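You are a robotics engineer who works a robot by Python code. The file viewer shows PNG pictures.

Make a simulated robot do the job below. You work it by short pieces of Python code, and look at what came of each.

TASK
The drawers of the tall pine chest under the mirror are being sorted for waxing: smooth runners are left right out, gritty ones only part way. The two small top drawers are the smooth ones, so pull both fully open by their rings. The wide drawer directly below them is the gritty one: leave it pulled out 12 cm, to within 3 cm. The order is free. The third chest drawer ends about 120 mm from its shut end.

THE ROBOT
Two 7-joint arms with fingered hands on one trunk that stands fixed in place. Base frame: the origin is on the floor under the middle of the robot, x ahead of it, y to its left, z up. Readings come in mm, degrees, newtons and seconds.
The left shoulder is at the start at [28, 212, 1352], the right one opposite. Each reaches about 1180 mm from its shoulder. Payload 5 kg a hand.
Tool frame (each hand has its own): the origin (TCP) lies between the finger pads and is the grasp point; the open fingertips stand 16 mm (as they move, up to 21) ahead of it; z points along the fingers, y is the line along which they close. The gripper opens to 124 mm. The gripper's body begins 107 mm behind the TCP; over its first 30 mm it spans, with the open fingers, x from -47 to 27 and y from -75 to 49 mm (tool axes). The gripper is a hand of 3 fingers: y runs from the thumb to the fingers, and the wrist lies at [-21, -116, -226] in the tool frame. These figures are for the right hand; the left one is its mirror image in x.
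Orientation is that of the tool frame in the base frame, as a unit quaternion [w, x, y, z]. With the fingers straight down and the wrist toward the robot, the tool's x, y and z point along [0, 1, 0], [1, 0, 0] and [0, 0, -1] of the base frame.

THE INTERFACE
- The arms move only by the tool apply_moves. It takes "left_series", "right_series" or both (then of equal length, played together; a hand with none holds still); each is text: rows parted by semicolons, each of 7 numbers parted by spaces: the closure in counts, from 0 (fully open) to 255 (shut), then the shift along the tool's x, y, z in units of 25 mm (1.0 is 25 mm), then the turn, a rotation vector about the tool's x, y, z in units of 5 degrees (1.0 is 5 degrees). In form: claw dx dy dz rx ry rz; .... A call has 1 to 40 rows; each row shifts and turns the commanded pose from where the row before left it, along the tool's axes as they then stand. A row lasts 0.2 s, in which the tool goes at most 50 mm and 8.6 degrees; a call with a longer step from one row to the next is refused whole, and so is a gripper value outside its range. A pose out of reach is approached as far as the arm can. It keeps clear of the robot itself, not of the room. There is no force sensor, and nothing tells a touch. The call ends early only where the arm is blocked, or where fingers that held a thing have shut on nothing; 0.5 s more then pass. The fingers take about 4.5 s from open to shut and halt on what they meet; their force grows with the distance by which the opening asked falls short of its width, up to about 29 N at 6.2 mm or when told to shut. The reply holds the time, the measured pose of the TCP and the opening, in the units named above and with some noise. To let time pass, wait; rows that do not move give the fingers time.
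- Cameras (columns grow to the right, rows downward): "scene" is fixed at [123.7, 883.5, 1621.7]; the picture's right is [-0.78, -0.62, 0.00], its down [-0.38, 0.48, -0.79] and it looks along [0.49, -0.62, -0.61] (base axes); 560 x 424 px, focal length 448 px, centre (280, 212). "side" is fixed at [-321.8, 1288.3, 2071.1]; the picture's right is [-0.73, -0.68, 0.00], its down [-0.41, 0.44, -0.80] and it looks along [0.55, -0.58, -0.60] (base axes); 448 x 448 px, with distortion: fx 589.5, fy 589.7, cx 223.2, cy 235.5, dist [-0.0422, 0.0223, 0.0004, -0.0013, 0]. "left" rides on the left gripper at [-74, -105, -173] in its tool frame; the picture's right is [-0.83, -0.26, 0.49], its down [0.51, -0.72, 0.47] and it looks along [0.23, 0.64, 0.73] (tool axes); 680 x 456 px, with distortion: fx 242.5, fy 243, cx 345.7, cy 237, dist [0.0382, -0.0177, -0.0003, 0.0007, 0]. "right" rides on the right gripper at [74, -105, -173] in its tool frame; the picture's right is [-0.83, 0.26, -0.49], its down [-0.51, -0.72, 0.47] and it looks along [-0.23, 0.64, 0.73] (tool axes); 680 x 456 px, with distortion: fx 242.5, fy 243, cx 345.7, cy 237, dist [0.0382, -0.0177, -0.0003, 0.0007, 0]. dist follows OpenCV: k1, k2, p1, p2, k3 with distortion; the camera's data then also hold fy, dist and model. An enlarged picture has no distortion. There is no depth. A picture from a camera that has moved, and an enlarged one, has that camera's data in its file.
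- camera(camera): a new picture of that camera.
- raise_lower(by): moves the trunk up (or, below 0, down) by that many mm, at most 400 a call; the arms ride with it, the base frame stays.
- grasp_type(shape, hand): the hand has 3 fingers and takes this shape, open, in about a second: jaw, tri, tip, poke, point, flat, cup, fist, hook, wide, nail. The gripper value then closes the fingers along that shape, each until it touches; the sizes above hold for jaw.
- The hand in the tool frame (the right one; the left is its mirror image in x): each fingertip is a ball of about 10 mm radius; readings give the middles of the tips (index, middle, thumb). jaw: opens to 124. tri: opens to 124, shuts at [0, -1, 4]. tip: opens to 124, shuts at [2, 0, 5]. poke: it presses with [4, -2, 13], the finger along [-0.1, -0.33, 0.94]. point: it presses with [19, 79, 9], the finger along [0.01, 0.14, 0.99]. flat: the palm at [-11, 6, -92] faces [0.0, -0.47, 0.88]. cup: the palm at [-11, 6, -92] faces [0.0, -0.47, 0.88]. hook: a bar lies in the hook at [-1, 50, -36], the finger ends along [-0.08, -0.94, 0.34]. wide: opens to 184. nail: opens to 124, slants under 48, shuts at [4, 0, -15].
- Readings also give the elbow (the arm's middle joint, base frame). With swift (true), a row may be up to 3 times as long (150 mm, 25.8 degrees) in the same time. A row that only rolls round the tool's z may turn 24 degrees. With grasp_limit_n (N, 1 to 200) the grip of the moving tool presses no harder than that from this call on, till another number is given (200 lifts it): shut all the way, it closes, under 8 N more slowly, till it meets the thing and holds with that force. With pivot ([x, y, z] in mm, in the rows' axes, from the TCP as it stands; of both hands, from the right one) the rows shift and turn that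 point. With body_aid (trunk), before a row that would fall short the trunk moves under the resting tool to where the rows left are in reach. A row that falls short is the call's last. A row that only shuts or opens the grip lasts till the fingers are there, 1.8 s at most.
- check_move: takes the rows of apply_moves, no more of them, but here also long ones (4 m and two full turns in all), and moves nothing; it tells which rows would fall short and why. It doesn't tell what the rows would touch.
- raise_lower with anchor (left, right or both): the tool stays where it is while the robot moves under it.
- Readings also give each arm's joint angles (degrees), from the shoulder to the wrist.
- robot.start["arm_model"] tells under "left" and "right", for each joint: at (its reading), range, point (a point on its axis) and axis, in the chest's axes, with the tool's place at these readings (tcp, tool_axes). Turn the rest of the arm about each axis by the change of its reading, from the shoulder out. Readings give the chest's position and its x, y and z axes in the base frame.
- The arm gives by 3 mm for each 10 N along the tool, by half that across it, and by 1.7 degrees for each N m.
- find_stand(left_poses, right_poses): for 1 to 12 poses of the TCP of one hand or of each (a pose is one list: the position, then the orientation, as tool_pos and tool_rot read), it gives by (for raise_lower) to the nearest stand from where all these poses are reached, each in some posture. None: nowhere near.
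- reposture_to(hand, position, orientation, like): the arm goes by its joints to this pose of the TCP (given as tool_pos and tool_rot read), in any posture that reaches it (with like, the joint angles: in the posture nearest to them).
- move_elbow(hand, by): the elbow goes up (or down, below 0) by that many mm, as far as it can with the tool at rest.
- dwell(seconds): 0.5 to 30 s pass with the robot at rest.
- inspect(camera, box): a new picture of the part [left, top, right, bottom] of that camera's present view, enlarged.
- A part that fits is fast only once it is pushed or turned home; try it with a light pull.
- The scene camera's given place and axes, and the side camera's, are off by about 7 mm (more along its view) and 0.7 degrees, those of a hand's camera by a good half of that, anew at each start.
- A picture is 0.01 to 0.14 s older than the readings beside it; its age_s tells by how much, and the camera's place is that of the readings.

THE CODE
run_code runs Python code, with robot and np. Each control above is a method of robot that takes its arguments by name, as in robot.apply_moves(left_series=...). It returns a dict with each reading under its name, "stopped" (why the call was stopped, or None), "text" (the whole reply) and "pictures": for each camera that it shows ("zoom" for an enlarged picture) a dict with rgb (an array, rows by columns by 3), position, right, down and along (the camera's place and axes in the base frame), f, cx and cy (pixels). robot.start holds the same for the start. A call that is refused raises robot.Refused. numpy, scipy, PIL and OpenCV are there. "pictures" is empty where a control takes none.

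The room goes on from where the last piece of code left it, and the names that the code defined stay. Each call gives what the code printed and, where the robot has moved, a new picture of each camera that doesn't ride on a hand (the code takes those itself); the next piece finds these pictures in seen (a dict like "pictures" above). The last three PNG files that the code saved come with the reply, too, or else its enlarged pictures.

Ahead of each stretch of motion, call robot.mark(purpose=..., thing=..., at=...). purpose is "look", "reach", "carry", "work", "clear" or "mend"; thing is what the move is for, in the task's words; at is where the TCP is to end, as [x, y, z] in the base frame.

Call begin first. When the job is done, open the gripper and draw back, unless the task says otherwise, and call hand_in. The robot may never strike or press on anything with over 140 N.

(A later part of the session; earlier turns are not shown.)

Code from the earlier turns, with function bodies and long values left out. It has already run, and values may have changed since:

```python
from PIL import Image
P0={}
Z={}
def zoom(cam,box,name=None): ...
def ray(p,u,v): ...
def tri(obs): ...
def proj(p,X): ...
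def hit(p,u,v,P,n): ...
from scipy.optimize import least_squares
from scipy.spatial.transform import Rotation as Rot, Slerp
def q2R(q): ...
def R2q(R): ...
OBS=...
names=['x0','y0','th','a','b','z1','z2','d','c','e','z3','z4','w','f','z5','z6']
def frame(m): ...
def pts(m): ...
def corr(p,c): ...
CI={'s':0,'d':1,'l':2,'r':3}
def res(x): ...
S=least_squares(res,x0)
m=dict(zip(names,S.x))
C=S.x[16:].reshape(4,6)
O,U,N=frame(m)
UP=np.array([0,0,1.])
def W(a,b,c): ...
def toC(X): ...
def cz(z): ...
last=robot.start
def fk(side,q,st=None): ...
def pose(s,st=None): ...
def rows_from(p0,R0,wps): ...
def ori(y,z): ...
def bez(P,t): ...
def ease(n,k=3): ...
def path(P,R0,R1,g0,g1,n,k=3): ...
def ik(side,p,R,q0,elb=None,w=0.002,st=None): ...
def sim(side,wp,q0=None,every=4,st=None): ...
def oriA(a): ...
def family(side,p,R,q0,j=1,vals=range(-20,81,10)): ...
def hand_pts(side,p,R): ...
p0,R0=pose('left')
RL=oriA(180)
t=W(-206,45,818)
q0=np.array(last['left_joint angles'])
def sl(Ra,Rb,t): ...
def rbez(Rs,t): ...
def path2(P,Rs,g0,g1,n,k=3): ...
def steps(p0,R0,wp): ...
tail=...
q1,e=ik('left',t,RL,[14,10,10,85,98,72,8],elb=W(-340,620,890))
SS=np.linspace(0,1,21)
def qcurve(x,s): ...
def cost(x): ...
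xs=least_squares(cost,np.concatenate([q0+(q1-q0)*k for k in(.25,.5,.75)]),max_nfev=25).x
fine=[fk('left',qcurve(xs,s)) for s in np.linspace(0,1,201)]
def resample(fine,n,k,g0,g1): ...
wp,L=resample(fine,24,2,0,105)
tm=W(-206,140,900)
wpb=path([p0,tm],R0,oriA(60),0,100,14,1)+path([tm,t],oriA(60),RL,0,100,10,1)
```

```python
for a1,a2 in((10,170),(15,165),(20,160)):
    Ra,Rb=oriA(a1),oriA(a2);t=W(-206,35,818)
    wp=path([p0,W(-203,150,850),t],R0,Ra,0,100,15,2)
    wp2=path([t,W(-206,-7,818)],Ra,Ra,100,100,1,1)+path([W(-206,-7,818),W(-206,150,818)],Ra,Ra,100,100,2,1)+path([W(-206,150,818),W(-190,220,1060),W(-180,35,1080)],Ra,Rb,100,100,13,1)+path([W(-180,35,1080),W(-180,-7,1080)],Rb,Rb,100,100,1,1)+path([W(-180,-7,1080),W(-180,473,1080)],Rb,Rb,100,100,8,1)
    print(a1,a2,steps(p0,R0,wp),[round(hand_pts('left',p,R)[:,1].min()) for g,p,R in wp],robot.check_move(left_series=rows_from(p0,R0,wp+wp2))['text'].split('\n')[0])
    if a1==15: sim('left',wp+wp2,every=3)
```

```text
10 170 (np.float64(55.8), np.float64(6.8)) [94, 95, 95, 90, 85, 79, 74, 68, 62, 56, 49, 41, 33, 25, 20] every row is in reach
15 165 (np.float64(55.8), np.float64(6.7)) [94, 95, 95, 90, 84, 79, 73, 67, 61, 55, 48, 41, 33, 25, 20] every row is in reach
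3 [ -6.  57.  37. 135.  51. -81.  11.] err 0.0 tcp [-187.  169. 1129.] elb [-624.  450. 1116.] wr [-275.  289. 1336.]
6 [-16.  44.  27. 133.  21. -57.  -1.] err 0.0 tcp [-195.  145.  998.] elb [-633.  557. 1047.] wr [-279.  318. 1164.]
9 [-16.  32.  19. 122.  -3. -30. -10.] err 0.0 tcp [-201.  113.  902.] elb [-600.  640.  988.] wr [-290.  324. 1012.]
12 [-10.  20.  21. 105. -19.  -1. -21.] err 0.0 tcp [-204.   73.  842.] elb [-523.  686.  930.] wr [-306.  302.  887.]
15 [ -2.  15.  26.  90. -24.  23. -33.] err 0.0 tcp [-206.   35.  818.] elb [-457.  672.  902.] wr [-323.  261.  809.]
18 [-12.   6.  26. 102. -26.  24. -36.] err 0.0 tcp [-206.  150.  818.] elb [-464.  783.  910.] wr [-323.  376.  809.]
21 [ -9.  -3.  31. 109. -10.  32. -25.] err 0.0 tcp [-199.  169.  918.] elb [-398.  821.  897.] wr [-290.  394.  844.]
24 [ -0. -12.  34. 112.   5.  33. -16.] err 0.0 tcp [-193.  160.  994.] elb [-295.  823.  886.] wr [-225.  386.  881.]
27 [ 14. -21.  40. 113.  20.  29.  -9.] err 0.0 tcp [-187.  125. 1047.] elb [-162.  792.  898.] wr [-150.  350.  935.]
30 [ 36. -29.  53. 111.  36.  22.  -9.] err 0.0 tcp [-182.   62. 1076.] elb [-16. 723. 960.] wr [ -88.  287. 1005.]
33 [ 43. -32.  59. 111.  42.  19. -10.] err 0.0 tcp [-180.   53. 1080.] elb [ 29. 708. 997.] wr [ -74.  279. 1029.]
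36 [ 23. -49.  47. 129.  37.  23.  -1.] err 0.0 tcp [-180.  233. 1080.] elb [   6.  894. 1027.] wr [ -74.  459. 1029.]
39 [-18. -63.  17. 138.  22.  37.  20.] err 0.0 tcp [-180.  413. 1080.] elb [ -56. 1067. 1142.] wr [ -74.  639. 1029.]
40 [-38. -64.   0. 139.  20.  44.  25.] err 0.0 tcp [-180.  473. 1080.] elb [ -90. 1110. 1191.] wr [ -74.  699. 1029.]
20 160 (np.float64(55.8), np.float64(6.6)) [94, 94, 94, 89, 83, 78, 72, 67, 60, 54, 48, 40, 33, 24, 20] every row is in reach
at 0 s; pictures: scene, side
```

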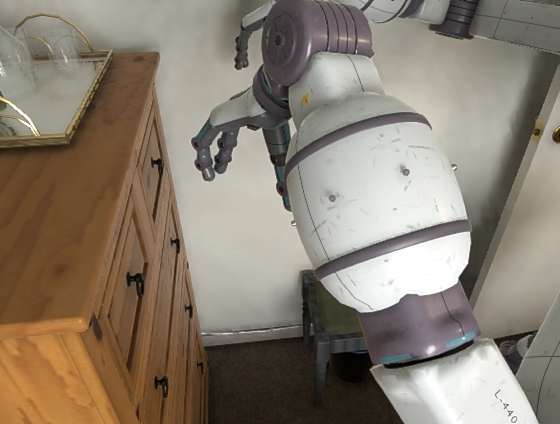

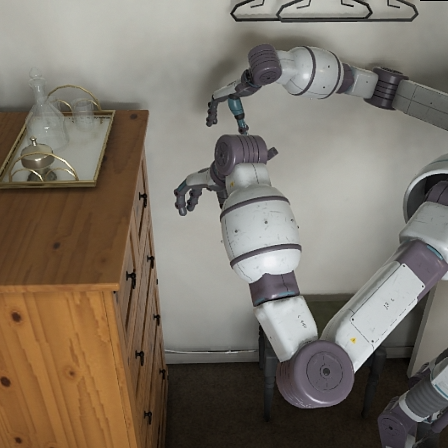

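```python
CMD={s:pose(s) for s in('left','right')}
def report(r):
    print('stopped',r['stopped'],'clock',r['clock'],'chest',r['chest position'])
    for s in('left','right'):
        p,R=pose(s,r)
        print(s,toC(p),'err',toC(p)-toC(CMD[s][0]),'rot err',np.degrees(Rot.from_matrix(CMD[s][1].T@R).as_rotvec()),'w',r[s+'_gripper_width'],r[s+'_fingertips'],'q',r[s+'_joint angles'],'elb',np.round(toC(r[s+'_elbow'])))
def go(left=None,right=None,**kw):
    global last
    a={}
    for s,w in(('left',left),('right',right)):
        if w:a[s+'_series']=rows_from(*CMD[s],w)
    r=robot.apply_moves(**a,**kw)
    for s,w in(('left',left),('right',right)):
        if w:CMD[s]=(w[-1][1],w[-1][2])
    last=r;report(r);return r
def curve(P,Ra,Rb,rot_end=1.0): return [(bez(P,s),sl(Ra,Rb,min(1,s/rot_end))) for s in np.linspace(0,1,201)]
RA=oriA(10);t=W(-206,35,818)
wp,L=resample(curve([p0,W(-203,160,840),t],R0,RA),16,3,0,115);print(L,steps(p0,R0,wp))
c=robot.check_move(left_series=rows_from(p0,R0,wp))['text'];print(c)
if 'every row' in c and steps(p0,R0,wp)[0]<50 and steps(p0,R0,wp)[1]<8.6:
    robot.mark(purpose='reach',thing='left ring of the wide drawer',at=[float(v) for v in W(-206,-7,818)])
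    r=go(left=wp);print(r['text'])
    P1=robot.camera(camera='left')['pictures']['left']
    Image.fromarray(P1['rgb']).resize((1360,912),Image.LANCZOS).save('l.png')
    print(proj(corr(P1,C[2]),pts(m)['WL']))
```

```text
12.607031076529573 (np.float64(43.2), np.float64(7.6))
every row is in reach
left fingertips at the last pose, as now bent (base frame): [[620.0, 577.0, 822.0], [617.0, 581.0, 846.0], [518.0, 677.0, 806.0]]
stopped None clock 3.7 chest [8.8, 1.0, 1356.2]
left [-205.91   33.53  818.9 ] err [ 0.09 -1.47  0.9 ] rot err [ 0.    0.24 -0.02] w 65.6 [[-8.4, 42.2, 5.6], [15.4, 43.2, 5.0], [0.5, -41.9, 2.9]] q [-2.7, 16.0, 25.5, 90.8, -29.7, 20.7, -31.4] elb [-464.  668.  906.]
right [ 314.4   242.72 1249.1 ] err [ 0.14 -0.    0.  ] rot err [0. 0. 0.] w 123.6 [[8.5, 71.3, 4.0], [-16.1, 71.6, 4.5], [0.3, -72.2, 2.1]] q [99.8, 14.3, -70.2, 86.7, 50.5, -94.0, 63.9] elb [ 399.  731. 1338.]
clock: 3.7
left_tool_pos: [566.6, 626.0, 818.9]
left_tool_rot: [-0.213, 0.626, 0.326, 0.676]
left_gripper_width: 65.6
left_shape: jaw
left_fingertips: [[-8.4, 42.2, 5.6], [15.4, 43.2, 5.0], [0.5, -41.9, 2.9]]
left_joint angles: [-2.7, 16.0, 25.5, 90.8, -29.7, 20.7, -31.4]
left_elbow: [-64.8, 360.4, 906.3]
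right_tool_pos: [786.2, 110.0, 1249.1]
right_tool_rot: [0.0, 0.707, 0.707, 0.0]
right_gripper_width: 123.6
right_shape: jaw
right_fingertips: [[8.5, 71.3, 4.0], [-16.1, 71.6, 4.5], [0.3, -72.2, 2.1]]
right_joint angles: [99.8, 14.3, -70.2, 86.7, 50.5, -94.0, 63.9]
right_elbow: [500.5, -294.3, 1338.0]
left joints allow a turn about the tool's z of: [220.0, -250.0]
trunk travel left (down, up): [-535.0, 28.0]
chest position: [8.8, 1.0, 1356.2]
chest axes: [[0.9732, 0.0, -0.2301], [0.0, 1.0, 0.0], [0.2301, 0.0, 0.9732]]
[342.6  299.49]
at 4 s; pictures: scene, side, l.png
```

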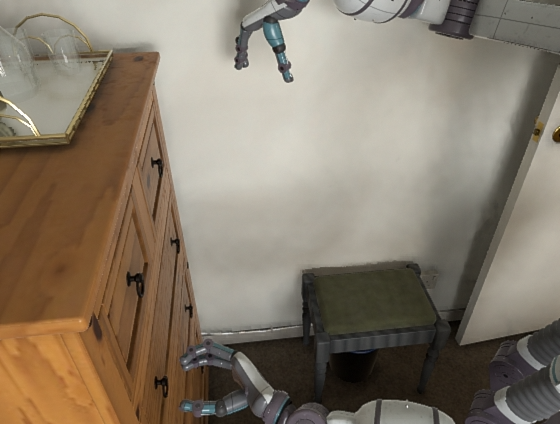

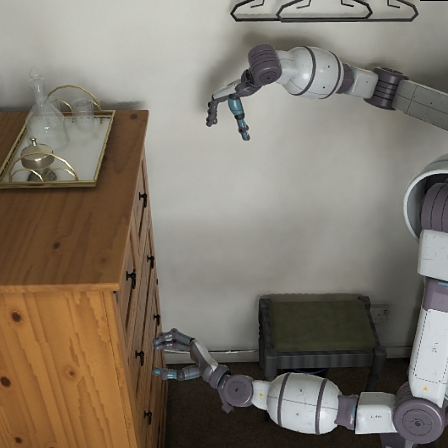

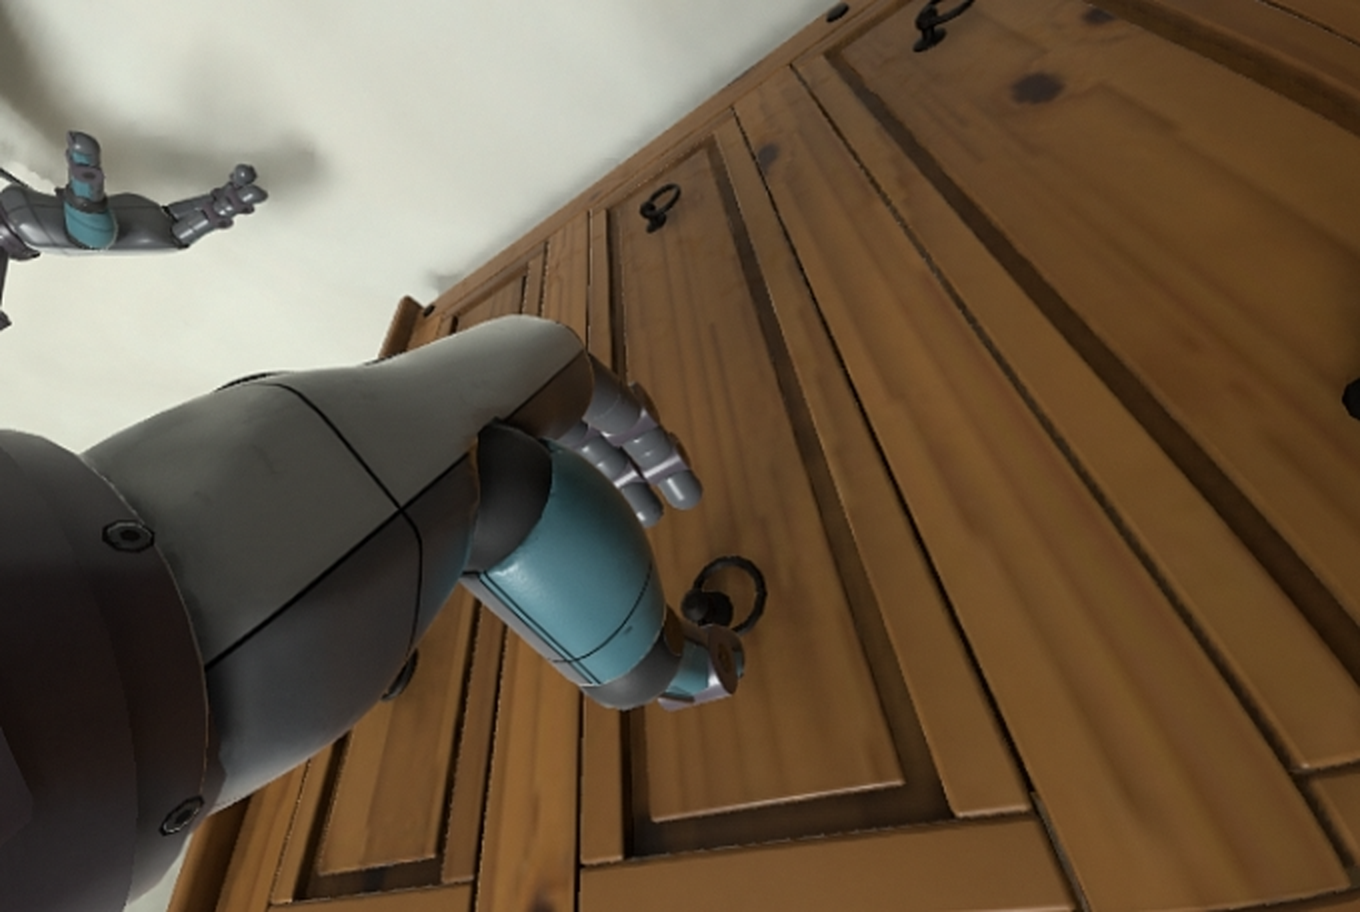

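```python
zoom('left',[300,230,400,330],'l1_wl')
zoom('scene',[140,335,240,420],'s1_wl')
zoom('side',[120,315,195,390],'d1_wl')
ST1=last
def tips(s,st):
    p,R=pose(s,st);return [p+R@np.array(f) for f in st[s+'_fingertips']]
for z in('l1_wl','s1_wl','d1_wl'):print(z,[proj(cz(z),x) for x in tips('left',ST1)],proj(cz(z),pts(m)['WL']))
```

```text
l1_wl (455, 680, 3) {'position': array([380.3, 568.3, 727.5]), 'right': array([ 0.27,  0.43, -0.86]), 'down': array([-0.23,  0.9 ,  0.38]), 'along': array([0.93, 0.1 , 0.34]), 'f': 1112.5, 'cx': 320.4, 'cy': 31.7, 'age_s': 0.078}
s1_wl (424, 560, 3) {'position': array([ 123.7,  883.5, 1621.7]), 'right': array([-0.78, -0.62,  0.  ]), 'down': array([-0.38,  0.48, -0.79]), 'along': array([ 0.49, -0.62, -0.61]), 'f': 2236.6, 'cx': 728.9, 'cy': -613.6, 'age_s': 0.069}
d1_wl (448, 448, 3) {'position': array([-321.8, 1288.3, 2071.1]), 'right': array([-0.73, -0.68,  0.  ]), 'down': array([-0.41,  0.44, -0.8 ]), 'along': array([ 0.55, -0.58, -0.6 ]), 'f': 3500.5, 'cx': 615.1, 'cy': -472.3, 'age_s': 0.072}
l1_wl [array([296.25,  67.86]), array([205.44, 116.95]), array([370.31, 458.68])] [306.16 317.17]
s1_wl [array([253.12, 156.4 ]), array([246.37, 129.3 ]), array([251.71, 358.76])] [168.12 232.4 ]
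d1_wl [array([215.13, 189.54]), array([212.46, 160.18]), array([210.11, 338.45])] [145.1 232.5]
at 4 s; pictures: 079_zoom.png, 080_zoom.png, 081_zoom.png
```

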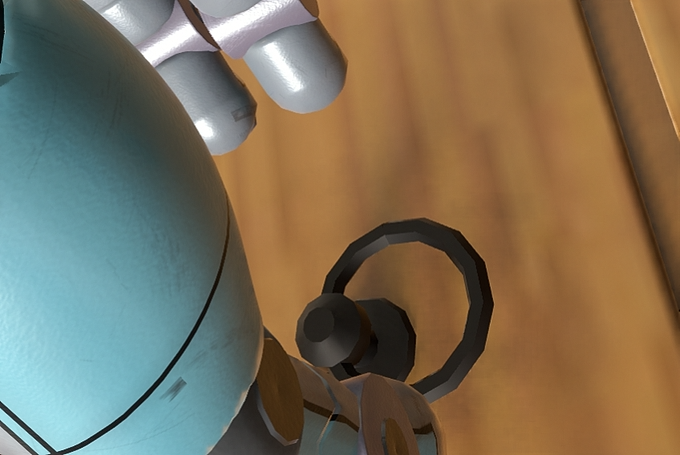

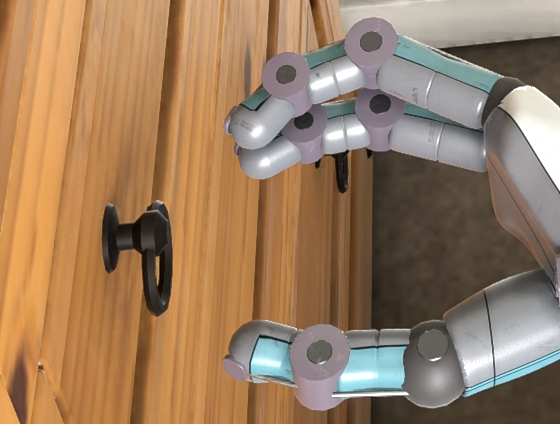

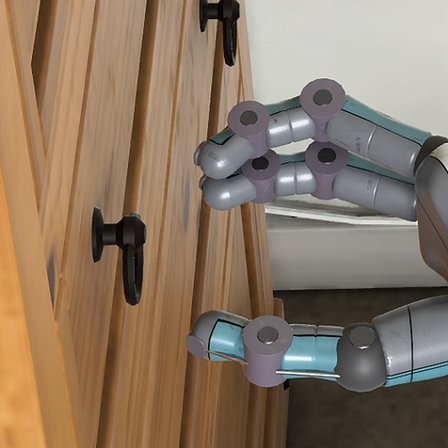

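```python
zoom('left',[300,80,360,130],'l1_wr')
zoom('left',[90,70,230,165],'l1_rh')
zoom('right',[335,195,415,260],'r1_f')
for z in('l1_rh','r1_f'):print(z,[proj(cz(z),x) for x in tips('right',ST1)])
print(proj(cz('l1_wr'),pts(m)['WR']),proj(cz('l1_rh'),pts(m)['SR']))
```

```text
l1_wr (455, 680, 3) {'position': array([380.3, 568.3, 727.5]), 'right': array([ 0.27,  0.43, -0.86]), 'down': array([-0.23,  0.9 ,  0.38]), 'along': array([0.93, 0.1 , 0.34]), 'f': 2265.6, 'cx': 485.7, 'cy': 1444.8, 'age_s': 0.078}
l1_rh (455, 680, 3) {'position': array([380.3, 568.3, 727.5]), 'right': array([ 0.27,  0.43, -0.86]), 'down': array([-0.23,  0.9 ,  0.38]), 'along': array([0.93, 0.1 , 0.34]), 'f': 1181.2, 'cx': 1230.6, 'cy': 798.3, 'age_s': 0.078}
r1_f (455, 680, 3) {'position': array([ 680.4,  183.1, 1419.8]), 'right': array([ 0.26, -0.83,  0.49]), 'down': array([-0.72, -0.51, -0.47]), 'along': array([ 0.64, -0.23, -0.73]), 'f': 1706.6, 'cx': 134.7, 'cy': 294.2, 'age_s': 0.092}
l1_rh [array([178.43, 133.82]), array([152.85,  85.  ]), array([-257.38,    7.05])]
r1_f [array([220.28, 212.63]), array([351.28, 296.75]), array([ -43.19, 1292.47])]
[243.14 187.79] [585.85 400.96]
at 4 s; pictures: 082_zoom.png, 083_zoom.png, 084_zoom.png
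```

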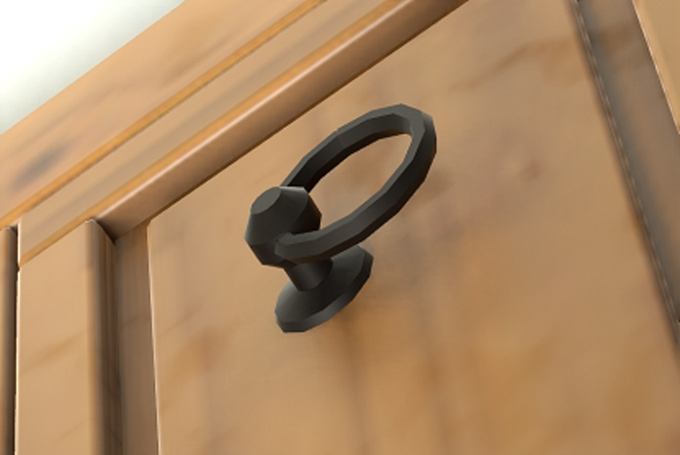

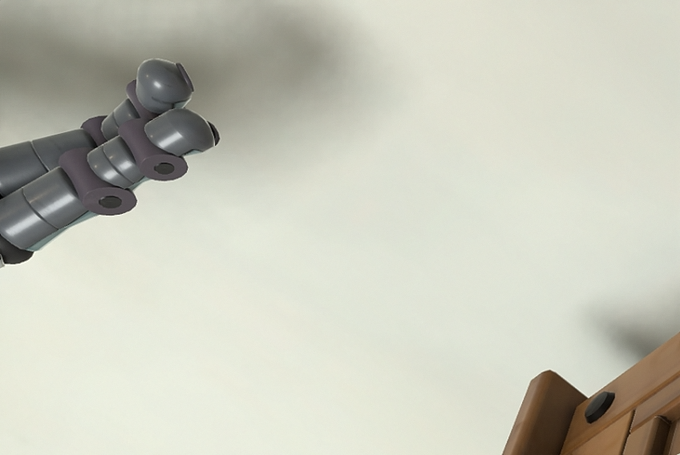

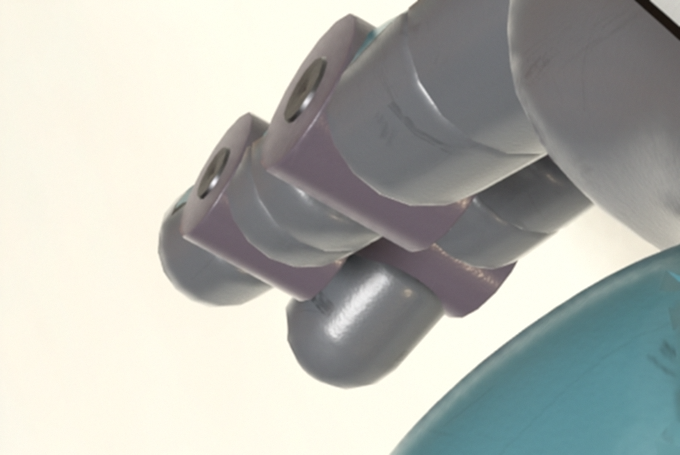

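```python
OBS['WL']+=[('l1_wl',318,324)];OBS['WR']+=[('l1_wr',265,200)];OBS['pWR']+=[('l1_wr',324,288)];OBS['SR']+=[('l1_rh',598,406)]
TL1=tips('left',ST1);TR1=tips('right',ST1)
KN=[('l1_wl',TL1[0],302,68,4),('l1_wl',TL1[1],215,114,4),('s1_wl',TL1[0],258,158,3),('s1_wl',TL1[1],248,129,3),('s1_wl',TL1[2],254,350,6),
('d1_wl',TL1[0],220,191,3),('d1_wl',TL1[1],216,159,3),('d1_wl',TL1[2],213,335,6),('l1_rh',TR1[0],188,131,3),('l1_rh',TR1[1],162,83,3),('r1_f',TR1[0],228,236,10),('r1_f',TR1[1],353,320,10)]
def res2(x):
    C=x[16:].reshape(4,6);r=list(res(x))
    for z,X,u,v,s in KN:r+=list((proj(corr(Z[z],C[CI[z[0]]]),X)-[u,v])/s)
    return np.array(r)
def refit():
    global S,m,C
    S=least_squares(res2,S.x,loss='soft_l1');m=dict(zip(names,S.x));C=S.x[16:].reshape(4,6)
    print({k:round(float(v),1) for k,v in m.items()});print(C,S.cost,np.abs(S.fun).max())
    for k in('TL','TR','WL','WR'):print(k,toC(pts(m)[k]))
    print(S.fun[-2*len(KN):])
refit()
K=pts(m)['WL']
for nn in(-6,-8,-10):
    q=np.array([toC(hit(cz('l1_wl'),u,v,K+nn*N,N)) for u,v in[(352,243),(385,222),(424,218),(460,232),(485,262),(494,303),(484,350),(459,387),(331,272)]])
    s=least_squares(lambda c:np.hypot(q[:,0]-c[0],q[:,2]-c[1])-c[2],[-206,818,21]);print(nn,s.x,s.fun)
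print('scene n of ring bottom, plate',toC(hit(cz('s1_wl'),157,308,K-37*UP,UP)),toC(hit(cz('s_wl'),283,298,K-37*UP,UP)),toC(hit(cz('d1_wl'),133,298,K-37*UP,UP)))
print([toC(x) for x in TL1])
```

```text
{'x0': 737.1, 'y0': 506.3, 'th': -44.8, 'a': 180.3, 'b': 206.2, 'z1': 1099.9, 'z2': 837.7, 'd': 22.0, 'c': 359.6, 'e': 15.6, 'z3': 1219.8, 'z4': 599.9, 'w': 403.9, 'f': 0.6, 'z5': 1254.8, 'z6': 1273.2}
[[  2.24  -0.15 -14.96  -0.17  -0.18   0.4 ]
 [  0.47  -0.32   6.45  -0.03  -0.53  -0.08]
 [ -1.53   0.65  -1.21  -0.54   0.    -0.03]
 [  0.38  -2.87   2.89   0.22   0.1   -0.04]] 15.085415763938272 2.4941056485771465
TL [-180.99   -1.84 1099.87]
TR [ 179.58   -3.27 1099.87]
WL [-206.89   -1.74  837.71]
WR [205.48  -3.37 837.71]
[ 0.74 -0.11 -0.25  0.58 -0.07 -1.23  1.04 -0.59  0.31  1.   -0.2  -0.75
  0.26  0.13  0.15  0.4  -0.18  0.18  0.02 -0.08 -0.41 -0.17  0.17 -0.19]
-6 [-207.57  820.07   21.52] [ 0.13  0.19 -0.09 -0.07  0.03 -0.02 -0.06  0.1  -0.21]
-8 [-206.74  820.92   21.72] [ 0.13  0.19 -0.09 -0.07  0.03 -0.02 -0.06  0.11 -0.21]
-10 [-205.9   821.77   21.92] [ 0.14  0.19 -0.09 -0.07  0.03 -0.03 -0.06  0.11 -0.21]
scene n of ring bottom, plate [-216.05  -11.13  800.71] [-217.2   -10.88  800.71] [-213.54   -9.99  800.71]
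[array([-162.9 ,   27.9 ,  817.99]), array([-166.05,   28.6 ,  841.6 ]), array([-247.26,   30.64,  812.11])]
at 4 s; pictures: none, as the robot has not moved
```

```python
def line(s,tgt,g,n,k=2,g1=None): return path([CMD[s][0],tgt],CMD[s][1],CMD[s][1],g,g if g1 is None else g1,n,k)
G=W(-206.5,-6.3,818.2)
robot.mark(purpose='reach',thing='left ring of the wide drawer',at=[float(v) for v in G])
r=go(left=line('left',G,115,4)+[(255,G,RA)])
zoom('left',[300,250,400,350],'l2_wl')
zoom('scene',[135,350,215,415],'s2_wl')
zoom('side',[110,315,185,390],'d2_wl')
```

```text
stopped None clock 7.2 chest [9.1, -1.1, 1357.2]
left [-204.6   -6.7  818.4] err [ 1.9 -0.4  0.2] rot err [0.12 0.12 0.29] w 17.7 [[-8.3, 8.8, 0.8], [15.4, 18.2, 3.9], [-1.0, -4.8, -3.1]] q [1.3, 19.1, 24.7, 85.6, -29.4, 21.2, -30.6] elb [-456.  629.  908.]
right [ 315.32  243.49 1248.1 ] err [ 1.06  0.78 -1.  ] rot err [0.16 0.   0.  ] w 123.6 [[8.5, 71.3, 4.0], [-16.1, 71.6, 4.5], [0.3, -72.2, 2.1]] q [99.8, 14.3, -70.2, 86.7, 50.5, -94.0, 63.9] elb [ 399.  732. 1334.]
l2_wl (455, 680, 3) {'position': array([410.5, 595.3, 728.2]), 'right': array([ 0.27,  0.43, -0.86]), 'down': array([-0.23,  0.9 ,  0.38]), 'along': array([0.94, 0.1 , 0.34]), 'f': 1114.8, 'cx': 320.3, 'cy': -59.5, 'age_s': 0.071}
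s2_wl (424, 560, 3) {'position': array([ 123.7,  883.5, 1621.7]), 'right': array([-0.78, -0.62,  0.  ]), 'down': array([-0.38,  0.48, -0.79]), 'along': array([ 0.49, -0.62, -0.61]), 'f': 2924.8, 'cx': 964.9, 'cy': -900.2, 'age_s': 0.095}
d2_wl (448, 448, 3) {'position': array([-321.8, 1288.3, 2071.1]), 'right': array([-0.73, -0.68,  0.  ]), 'down': array([-0.41,  0.44, -0.8 ]), 'along': array([ 0.55, -0.58, -0.6 ]), 'f': 3500.5, 'cx': 674.5, 'cy': -472.3, 'age_s': 0.064}
at 7 s; pictures: scene, side, 086_zoom.png, 087_zoom.png, 088_zoom.png
```

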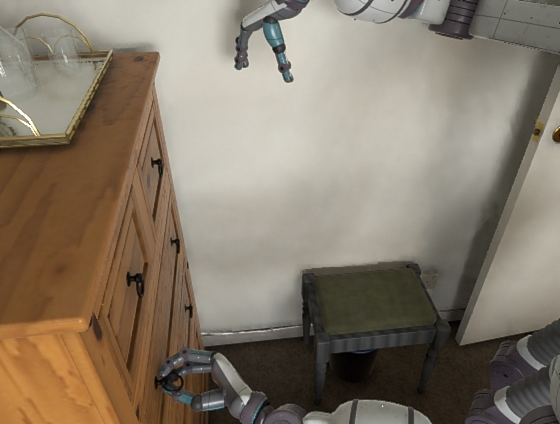

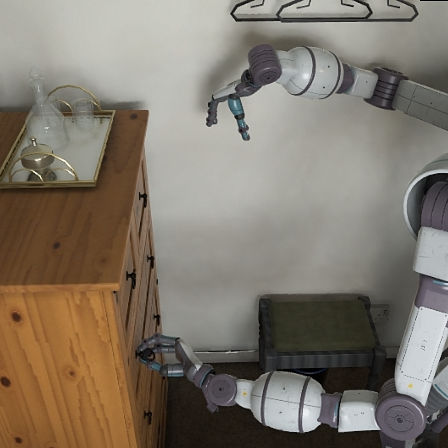

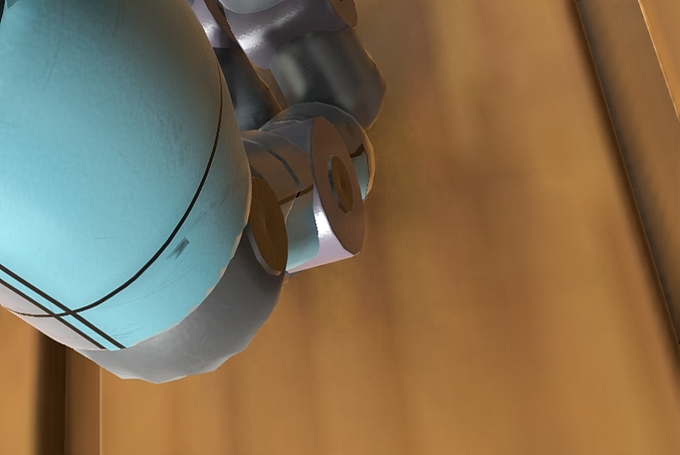

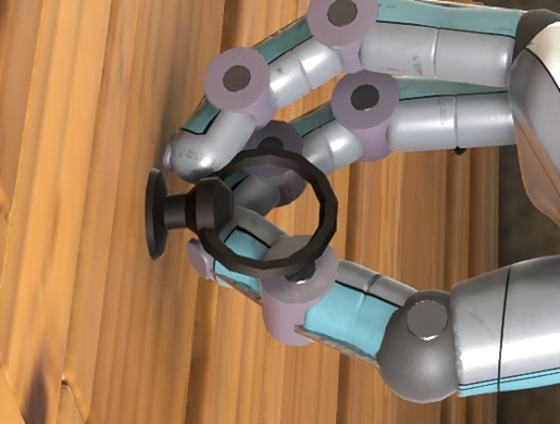

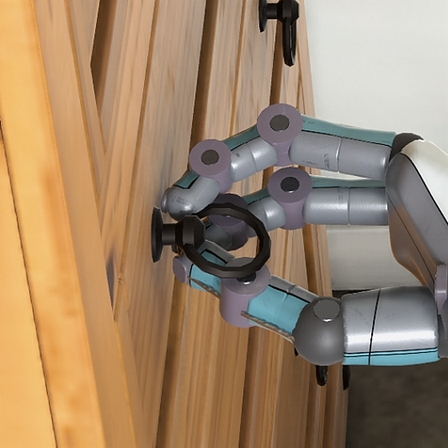

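```python
ST2=last
print([toC(x) for x in tips('left',ST2)])
zoom('scene',[148,362,200,402],'s2b')
zoom('side',[130,337,170,377],'d2b')
K=pts(m)['WL']
for ang in(0,5,10,15,20):
    a=np.radians(ang);d=np.cos(a)*N-np.sin(a)*UP;nr=np.sin(a)*N+np.cos(a)*UP;H=K-8*N
    out=[]
    for z,l in(('s2_wl',[(271,149),(300,155),(325,175),(338,205),(334,236),(315,263),(287,277),(255,277),(225,264),(203,240),(241,153)]),('s2_wl',[(272,166),(296,170),(314,186),(321,210),(313,238),(290,256),(260,260),(232,250),(246,170)]),('d2_wl',[(228,206),(250,213),(266,227),(271,246),(264,266),(247,278),(224,279),(203,269)])):
        q=np.array([hit(cz(z),u,v,H,nr)-H for u,v in l]);q=np.c_[q@U,q@d]
        s=least_squares(lambda c:np.hypot(q[:,0]-c[0],q[:,1]-c[1])-c[2],[0,18,21]);out.append(s.x)
    print(ang,out)
print('knob now',proj(cz('s2_wl'),K),proj(cz('s2_wl'),pts(m)['pWL']))
```

```text
[array([-194.53,   -7.54,  811.7 ]), array([-189.27,  -10.61,  836.66]), array([-209.16,   -3.59,  816.6 ])]
s2b (424, 560, 3) {'position': array([ 123.7,  883.5, 1621.7]), 'right': array([-0.78, -0.62,  0.  ]), 'down': array([-0.38,  0.48, -0.79]), 'along': array([ 0.49, -0.62, -0.61]), 'f': 4752.8, 'cx': 1403.6, 'cy': -1590.0, 'age_s': 0.095}
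d2b (448, 448, 3) {'position': array([-321.8, 1288.3, 2071.1]), 'right': array([-0.73, -0.68,  0.  ]), 'down': array([-0.41,  0.44, -0.8 ]), 'along': array([ 0.55, -0.58, -0.6 ]), 'f': 6564.2, 'cx': 1040.3, 'cy': -1131.0, 'age_s': 0.064}
0 [array([-3.63, 19.62, 20.91]), array([-3.49, 19.27, 15.64]), array([-6.76, 19.79, 20.58])]
5 [array([-2.47, 19.18, 20.88]), array([-2.37, 18.91, 15.62]), array([-4.94, 19.14, 20.78])]
10 [array([-1.35, 18.92, 20.94]), array([-1.28, 18.76, 15.65]), array([-3.17, 18.72, 21.03])]
15 [array([-0.25, 18.84, 21.07]), array([-0.21, 18.8 , 15.72]), array([-1.42, 18.55, 21.32])]
20 [array([ 0.85, 18.94, 21.27]), array([ 0.88, 19.05, 15.83]), array([ 0.35, 18.63, 21.66])]
knob now [231.45 206.25] [156.25 214.53]
at 7 s; pictures: 090_zoom.png, 091_zoom.png
```

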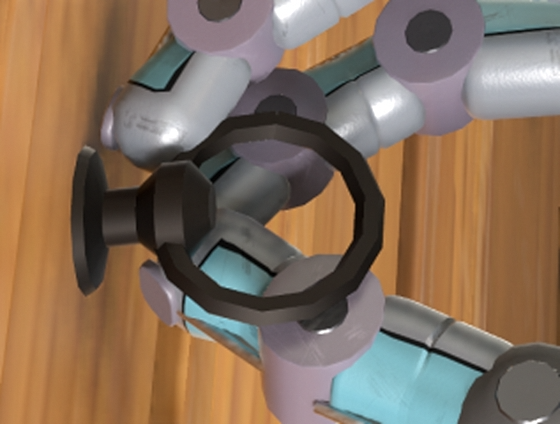

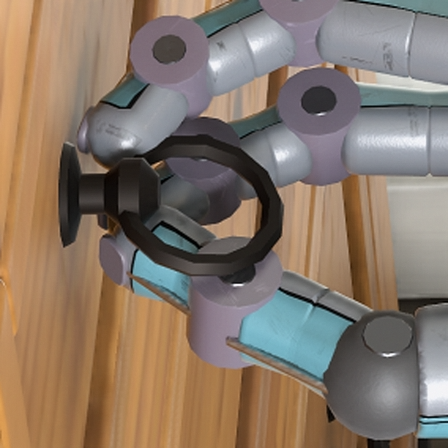

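```python
def oriAP(a,pitch): return Rot.from_rotvec(-U*np.radians(pitch)).as_matrix()@oriA(a)
RP=oriAP(90,15);print(np.array([U,N,UP])@RP)
assert RP[2,2]<0
def wid(c): return 123.4-0.503*c
def thumb_t(w): return np.array([0,-(max(w,2)/2+10),3.6])
th0=CMD['left'][0]+RA@thumb_t(0);print(toC(th0))
th1=W(-213.5,20,816.5)
wp=[];n=15
rs=[0,0]+list(ease(13,3))
for i in range(n):
    w=min(30.3,5.5*(i+1)-2)
    R=sl(RA,RP,rs[i]);e=ease(n,2)[i]
    th=bez([th0,W(-204,0,816.3),W(-210,8,816.3),th1],e)
    wp.append((185,th-R@thumb_t(w),R))
print(steps(*CMD['left'],wp),[np.round(toC(p)) for g,p,R in wp])
c=robot.check_move(left_series=rows_from(*CMD['left'],wp+path([wp[-1][1],wp[-1][1]+N*180],RP,RP,255,255,4,1)))['text'];print(c)
if 'every row' in c:
    robot.mark(purpose='mend',thing='left ring of the wide drawer',at=[float(v) for v in wp[-1][1]])
    r=go(left=wp);print([toC(x) for x in tips('left',last)])
    zoom('left',[300,235,400,335],'l3_wl')
    zoom('scene',[135,345,215,410],'s3_wl')
    zoom('side',[120,325,180,385],'d3_wl')
```

```text
[[-1.    0.    0.  ]
 [ 0.   -0.26 -0.97]
 [ 0.    0.97 -0.26]]
[-217.33   -9.9   816.29]
(np.float64(5.4), np.float64(7.4)) [array([-204.,   -5.,  818.]), array([-199.,   -3.,  819.]), array([-195.,   -1.,  820.]), array([-191.,    0.,  822.]), array([-189.,    2.,  826.]), array([-188.,    3.,  830.]), array([-189.,    5.,  832.]), array([-192.,    6.,  835.]), array([-194.,    7.,  837.]), array([-198.,    9.,  839.]), array([-201.,   10.,  840.]), array([-205.,   12.,  841.]), array([-209.,   14.,  842.]), array([-212.,   16.,  842.]), array([-214.,   17.,  842.])]
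every row is in reach
left fingertips at the last pose, as now bent (base frame): [[455.0, 512.0, 850.0], [441.0, 533.0, 858.0], [444.0, 512.0, 838.0]]
stopped None clock 10.7 chest [8.1, 0.6, 1357.1]
left [-212.64   15.93  841.2 ] err [ 0.86 -1.04 -0.52] rot err [-0.03  0.18  0.01] w 33.0 [[-8.6, 27.4, 4.8], [16.2, 27.0, 4.7], [0.0, -28.2, 3.6]] q [11.5, -2.2, 38.0, 86.4, 12.8, 29.4, -14.6] elb [-284.  696.  873.]
right [ 314.33  243.07 1248.8 ] err [ 0.07  0.35 -0.3 ] rot err [0. 0. 0.] w 123.6 [[8.5, 71.3, 4.0], [-16.1, 71.6, 4.5], [0.3, -72.2, 2.1]] q [99.8, 14.3, -70.2, 86.7, 50.5, -94.0, 63.9] elb [ 402.  735. 1337.]
[array([-204.05,    4.19,  866.42]), array([-228.85,    4.47,  866.09]), array([-212.66,   19.74,  813.03])]
l3_wl (455, 680, 3) {'position': array([488.4, 452.9, 785.3]), 'right': array([ 0.88, -0.3 , -0.38]), 'down': array([-0.17,  0.55, -0.82]), 'along': array([0.45, 0.78, 0.43]), 'f': 1112.5, 'cx': 320.4, 'cy': 9.0, 'age_s': 0.063}
s3_wl (424, 560, 3) {'position': array([ 123.7,  883.5, 1621.7]), 'right': array([-0.78, -0.62,  0.  ]), 'down': array([-0.38,  0.48, -0.79]), 'along': array([ 0.49, -0.62, -0.61]), 'f': 2924.8, 'cx': 964.9, 'cy': -867.6, 'age_s': 0.087}
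d3_wl (448, 448, 3) {'position': array([-321.8, 1288.3, 2071.1]), 'right': array([-0.73, -0.68,  0.  ]), 'down': array([-0.41,  0.44, -0.8 ]), 'along': array([ 0.55, -0.58, -0.6 ]), 'f': 4379.3, 'cx': 768.5, 'cy': -665.5, 'age_s': 0.09}
at 11 s; pictures: scene, side, 094_zoom.png, 095_zoom.png, 096_zoom.png
```

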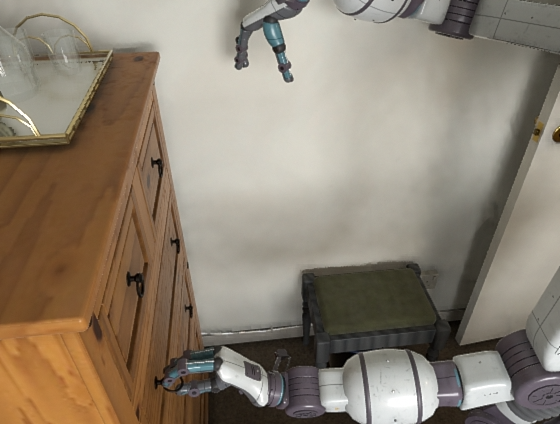

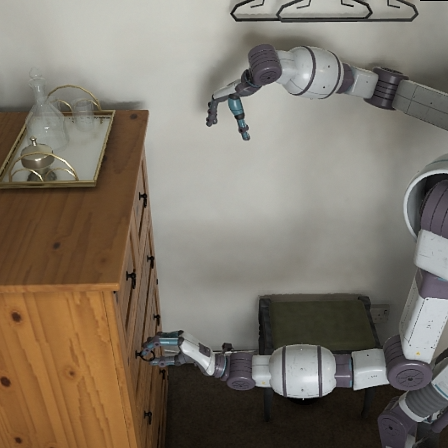

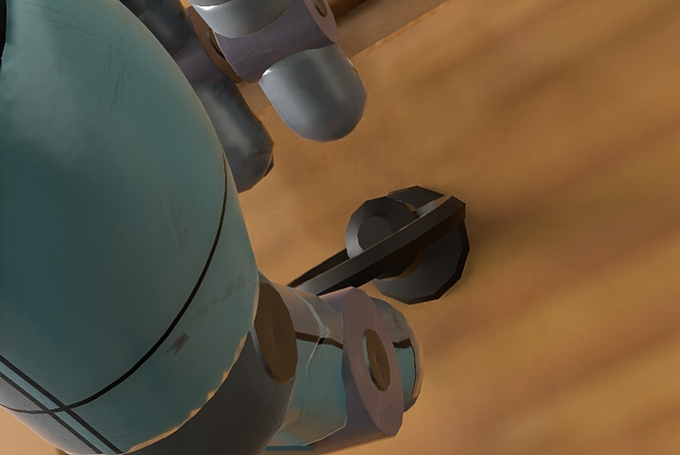

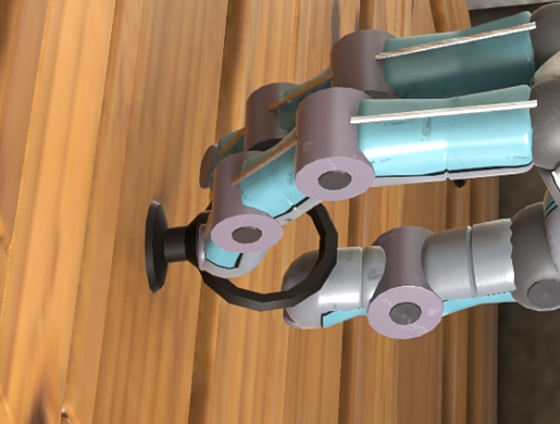

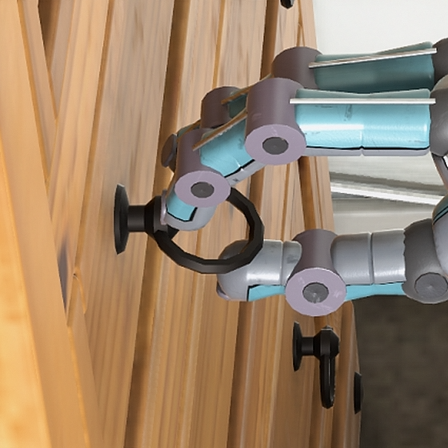

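```python
G=W(-214.5,19,828.5)
robot.mark(purpose='reach',thing='left ring of the wide drawer',at=[float(v) for v in G])
r=go(left=line('left',G,255,6,1)+[(255,G,RP)]);print([toC(x) for x in tips('left',last)])
zoom('left',[300,235,400,335],'l4_wl')
zoom('scene',[135,350,215,415],'s4_wl')
zoom('side',[120,325,180,385],'d4_wl')
```

```text
stopped None clock 12.6 chest [7.8, 0.6, 1357.0]
left [-215.05   16.08  833.5 ] err [-0.55 -2.92  5.  ] rot err [-0.61  0.37  0.06] w 3.3 [[-5.0, 3.0, 2.9], [15.6, 12.7, 4.6], [-1.3, -6.2, 0.8]] q [10.5, -0.4, 35.8, 84.6, 17.6, 31.8, -17.7] elb [-296.  692.  874.]
right [ 314.54  243.56 1248.4 ] err [ 0.28  0.85 -0.7 ] rot err [0. 0. 0.] w 123.6 [[8.5, 71.3, 4.0], [-16.1, 71.6, 4.5], [0.3, -72.2, 2.1]] q [99.7, 14.3, -70.2, 86.6, 50.5, -94.0, 63.9] elb [ 397.  733. 1335.]
[array([-210.06,   12.49,  835.67]), array([-230.66,    8.56,  844.7 ]), array([-213.76,   16.83,  827.29])]
l4_wl (455, 680, 3) {'position': array([487.1, 455.2, 773.7]), 'right': array([ 0.88, -0.29, -0.38]), 'down': array([-0.17,  0.56, -0.81]), 'along': array([0.45, 0.78, 0.44]), 'f': 1112.5, 'cx': 320.4, 'cy': 9.0, 'age_s': 0.093}
s4_wl (424, 560, 3) {'position': array([ 123.7,  883.5, 1621.7]), 'right': array([-0.78, -0.62,  0.  ]), 'down': array([-0.38,  0.48, -0.79]), 'along': array([ 0.49, -0.62, -0.61]), 'f': 2924.8, 'cx': 964.9, 'cy': -900.2, 'age_s': 0.083}
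d4_wl (448, 448, 3) {'position': array([-321.8, 1288.3, 2071.1]), 'right': array([-0.73, -0.68,  0.  ]), 'down': array([-0.41,  0.44, -0.8 ]), 'along': array([ 0.55, -0.58, -0.6 ]), 'f': 4379.3, 'cx': 768.5, 'cy': -665.5, 'age_s': 0.086}
at 13 s; pictures: scene, side, 099_zoom.png, 100_zoom.png, 101_zoom.png
```

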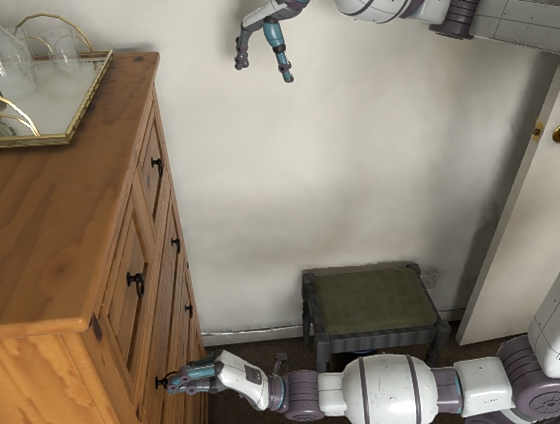

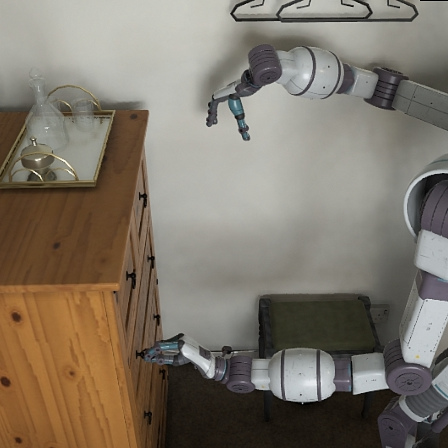

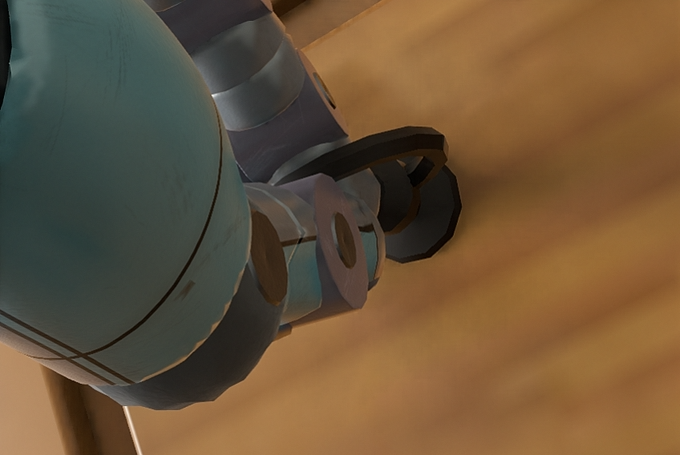

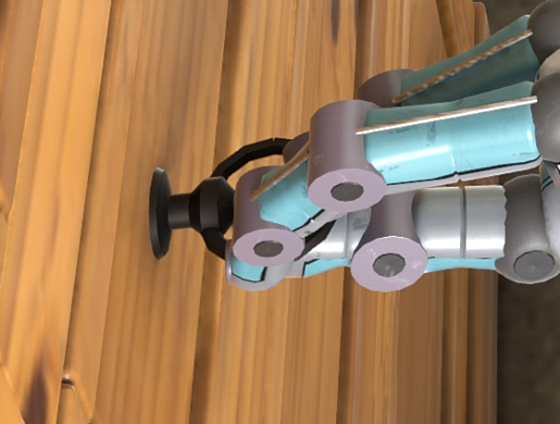

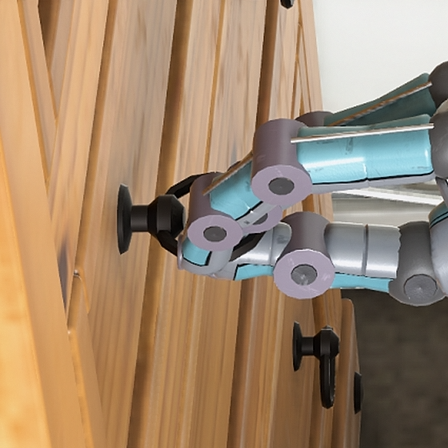

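```python
O2,U2,N2=frame(m)
G=W(-214.5,19,832)+N2*121
robot.mark(purpose='work',thing='wide drawer, by its ring',at=[float(v) for v in G])
wp=path([CMD['left'][0],W(-214.5,19,833)+N2*60,G],RP,RP,255,255,12,4)
r=go(left=wp);print([toC(x) for x in tips('left',last)])
zoom('left',[300,235,400,335],'l5_wl')
zoom('scene',[185,345,265,410],'s5_wl')
uv=proj(corr(P0['right'],C[3]),pts(m)['WR']+N*120);print(uv)
zoom('right',[int(uv[0]-90),int(uv[1]-70),int(uv[0]+60),int(uv[1]+30)],'r5_wr')
```

```text
stopped None clock 15.6 chest [7.5, 1.9, 1356.5]
left [-218.91  137.14  835.1 ] err [-4.89 -2.86  3.1 ] rot err [-0.46  0.39 -0.63] w 2.2 [[-16.1, 2.6, 2.4], [15.1, 9.9, 2.9], [-3.0, -5.8, 0.9]] q [-5.6, -0.1, 23.2, 97.6, 41.4, 39.0, -36.3] elb [-390.  786.  889.]
right [ 311.36  244.2  1248.8 ] err [-2.9   1.49 -0.3 ] rot err [ 0.   -0.16  0.  ] w 123.6 [[8.5, 71.3, 4.0], [-16.1, 71.6, 4.5], [0.3, -72.2, 2.1]] q [99.8, 14.3, -70.2, 86.7, 50.5, -94.0, 63.9] elb [ 398.  737. 1337.]
[array([-202.86,  134.01,  837.16]), array([-234.14,  131.99,  843.82]), array([-215.86,  137.69,  829.29])]
l5_wl (455, 680, 3) {'position': array([400.7, 371.1, 777.7]), 'right': array([ 0.88, -0.29, -0.37]), 'down': array([-0.17,  0.55, -0.82]), 'along': array([0.44, 0.79, 0.43]), 'f': 1112.5, 'cx': 320.4, 'cy': 9.0, 'age_s': 0.086}
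s5_wl (424, 560, 3) {'position': array([ 123.7,  883.5, 1621.7]), 'right': array([-0.78, -0.62,  0.  ]), 'down': array([-0.38,  0.48, -0.79]), 'along': array([ 0.49, -0.62, -0.61]), 'f': 2924.8, 'cx': 638.8, 'cy': -867.6, 'age_s': 0.077}
[173.23 312.69]
r5_wr (455, 680, 3) {'position': array([ 678.8,  184.1, 1422.1]), 'right': array([ 0.26, -0.83,  0.49]), 'down': array([-0.72, -0.51, -0.47]), 'along': array([ 0.64, -0.23, -0.73]), 'f': 1119.5, 'cx': 1193.3, 'cy': -22.9, 'age_s': 0.066}
at 16 s; pictures: scene, side, 104_zoom.png, 105_zoom.png, 106_zoom.png
```

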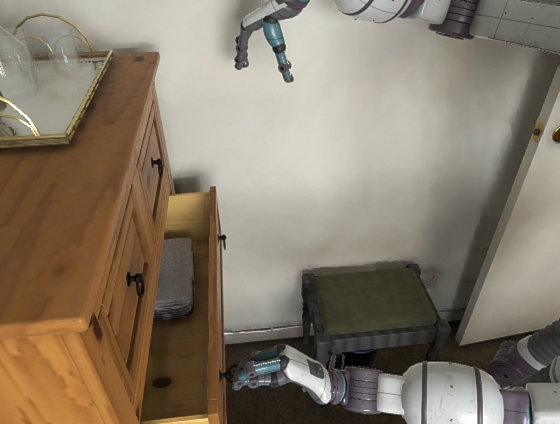

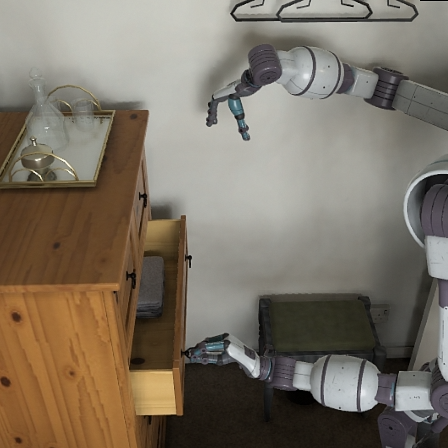

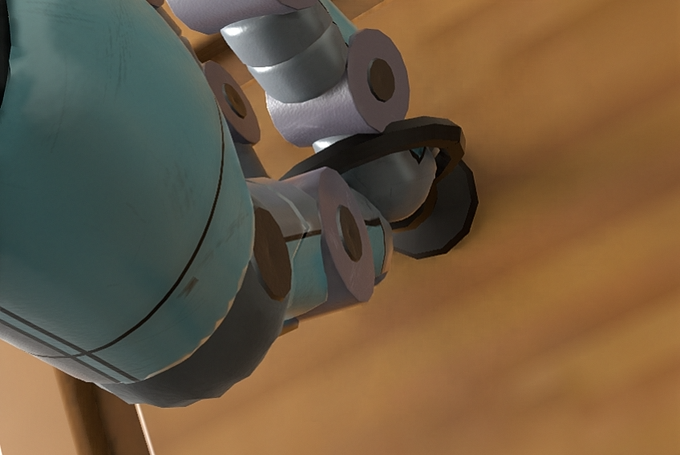

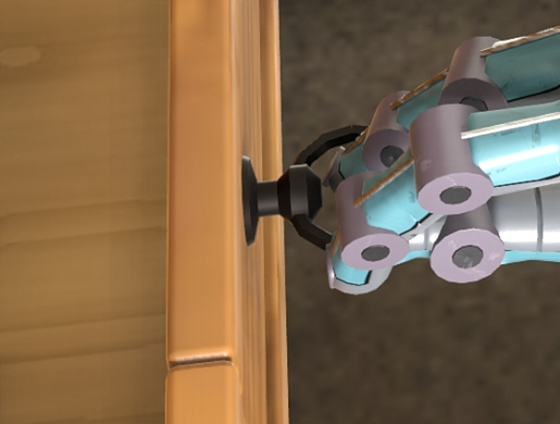

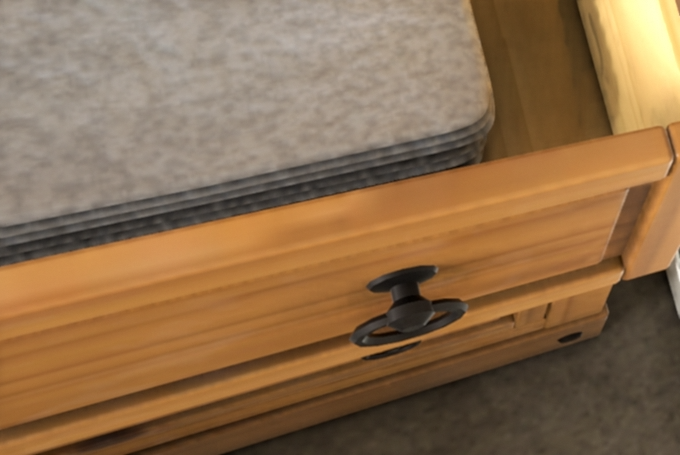

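```python
def travel(p,u,v,K):
    s=least_squares(lambda d:proj(p,K+N2*d[0])-[u,v],[100.]);return round(float(s.x[0]),1),s.fun
PM=pts(m)
print(travel(cz('s5_wl'),319,193,PM['WL']),travel(cz('r5_wr'),413,327,PM['WR']))
print(toC(hit(cz('s5_wl'),319,193,PM['WL'],UP)),toC(hit(cz('r5_wr'),413,327,PM['WR'],UP)))
print(robot.camera(camera='left').keys())
zoom('scene',[215,325,335,410],'s5_h')
zoom('left',[260,160,420,340],'l5_h')
zoom('side',[178,315,253,390],'d5_h')
```

```text
(122.8, array([0.03, 0.29])) (123.2, array([ 0.37, -0.08]))
[-206.32  121.08  837.71] [205.84 119.86 837.71]
dict_keys(['stopped', 'text', 'taken', 'pictures'])
s5_h (424, 560, 3) {'position': array([ 123.7,  883.5, 1621.7]), 'right': array([-0.78, -0.62,  0.  ]), 'down': array([-0.38,  0.48, -0.79]), 'along': array([ 0.49, -0.62, -0.61]), 'f': 2092.4, 'cx': 303.3, 'cy': -513.7, 'age_s': 0.077}
l5_h (455, 680, 3) {'position': array([400.7, 371.1, 777.7]), 'right': array([ 0.88, -0.29, -0.37]), 'down': array([-0.17,  0.55, -0.82]), 'along': array([0.44, 0.79, 0.43]), 'f': 618.0, 'cx': 354.5, 'cy': 194.8, 'age_s': 0.086}
d5_h (448, 448, 3) {'position': array([-321.8, 1288.3, 2071.1]), 'right': array([-0.73, -0.68,  0.  ]), 'down': array([-0.41,  0.44, -0.8 ]), 'along': array([ 0.55, -0.58, -0.6 ]), 'f': 3504.4, 'cx': 269.4, 'cy': -472.9, 'age_s': 0.08}
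at 16 s; pictures: 109_zoom.png, 110_zoom.png, 111_zoom.png
```

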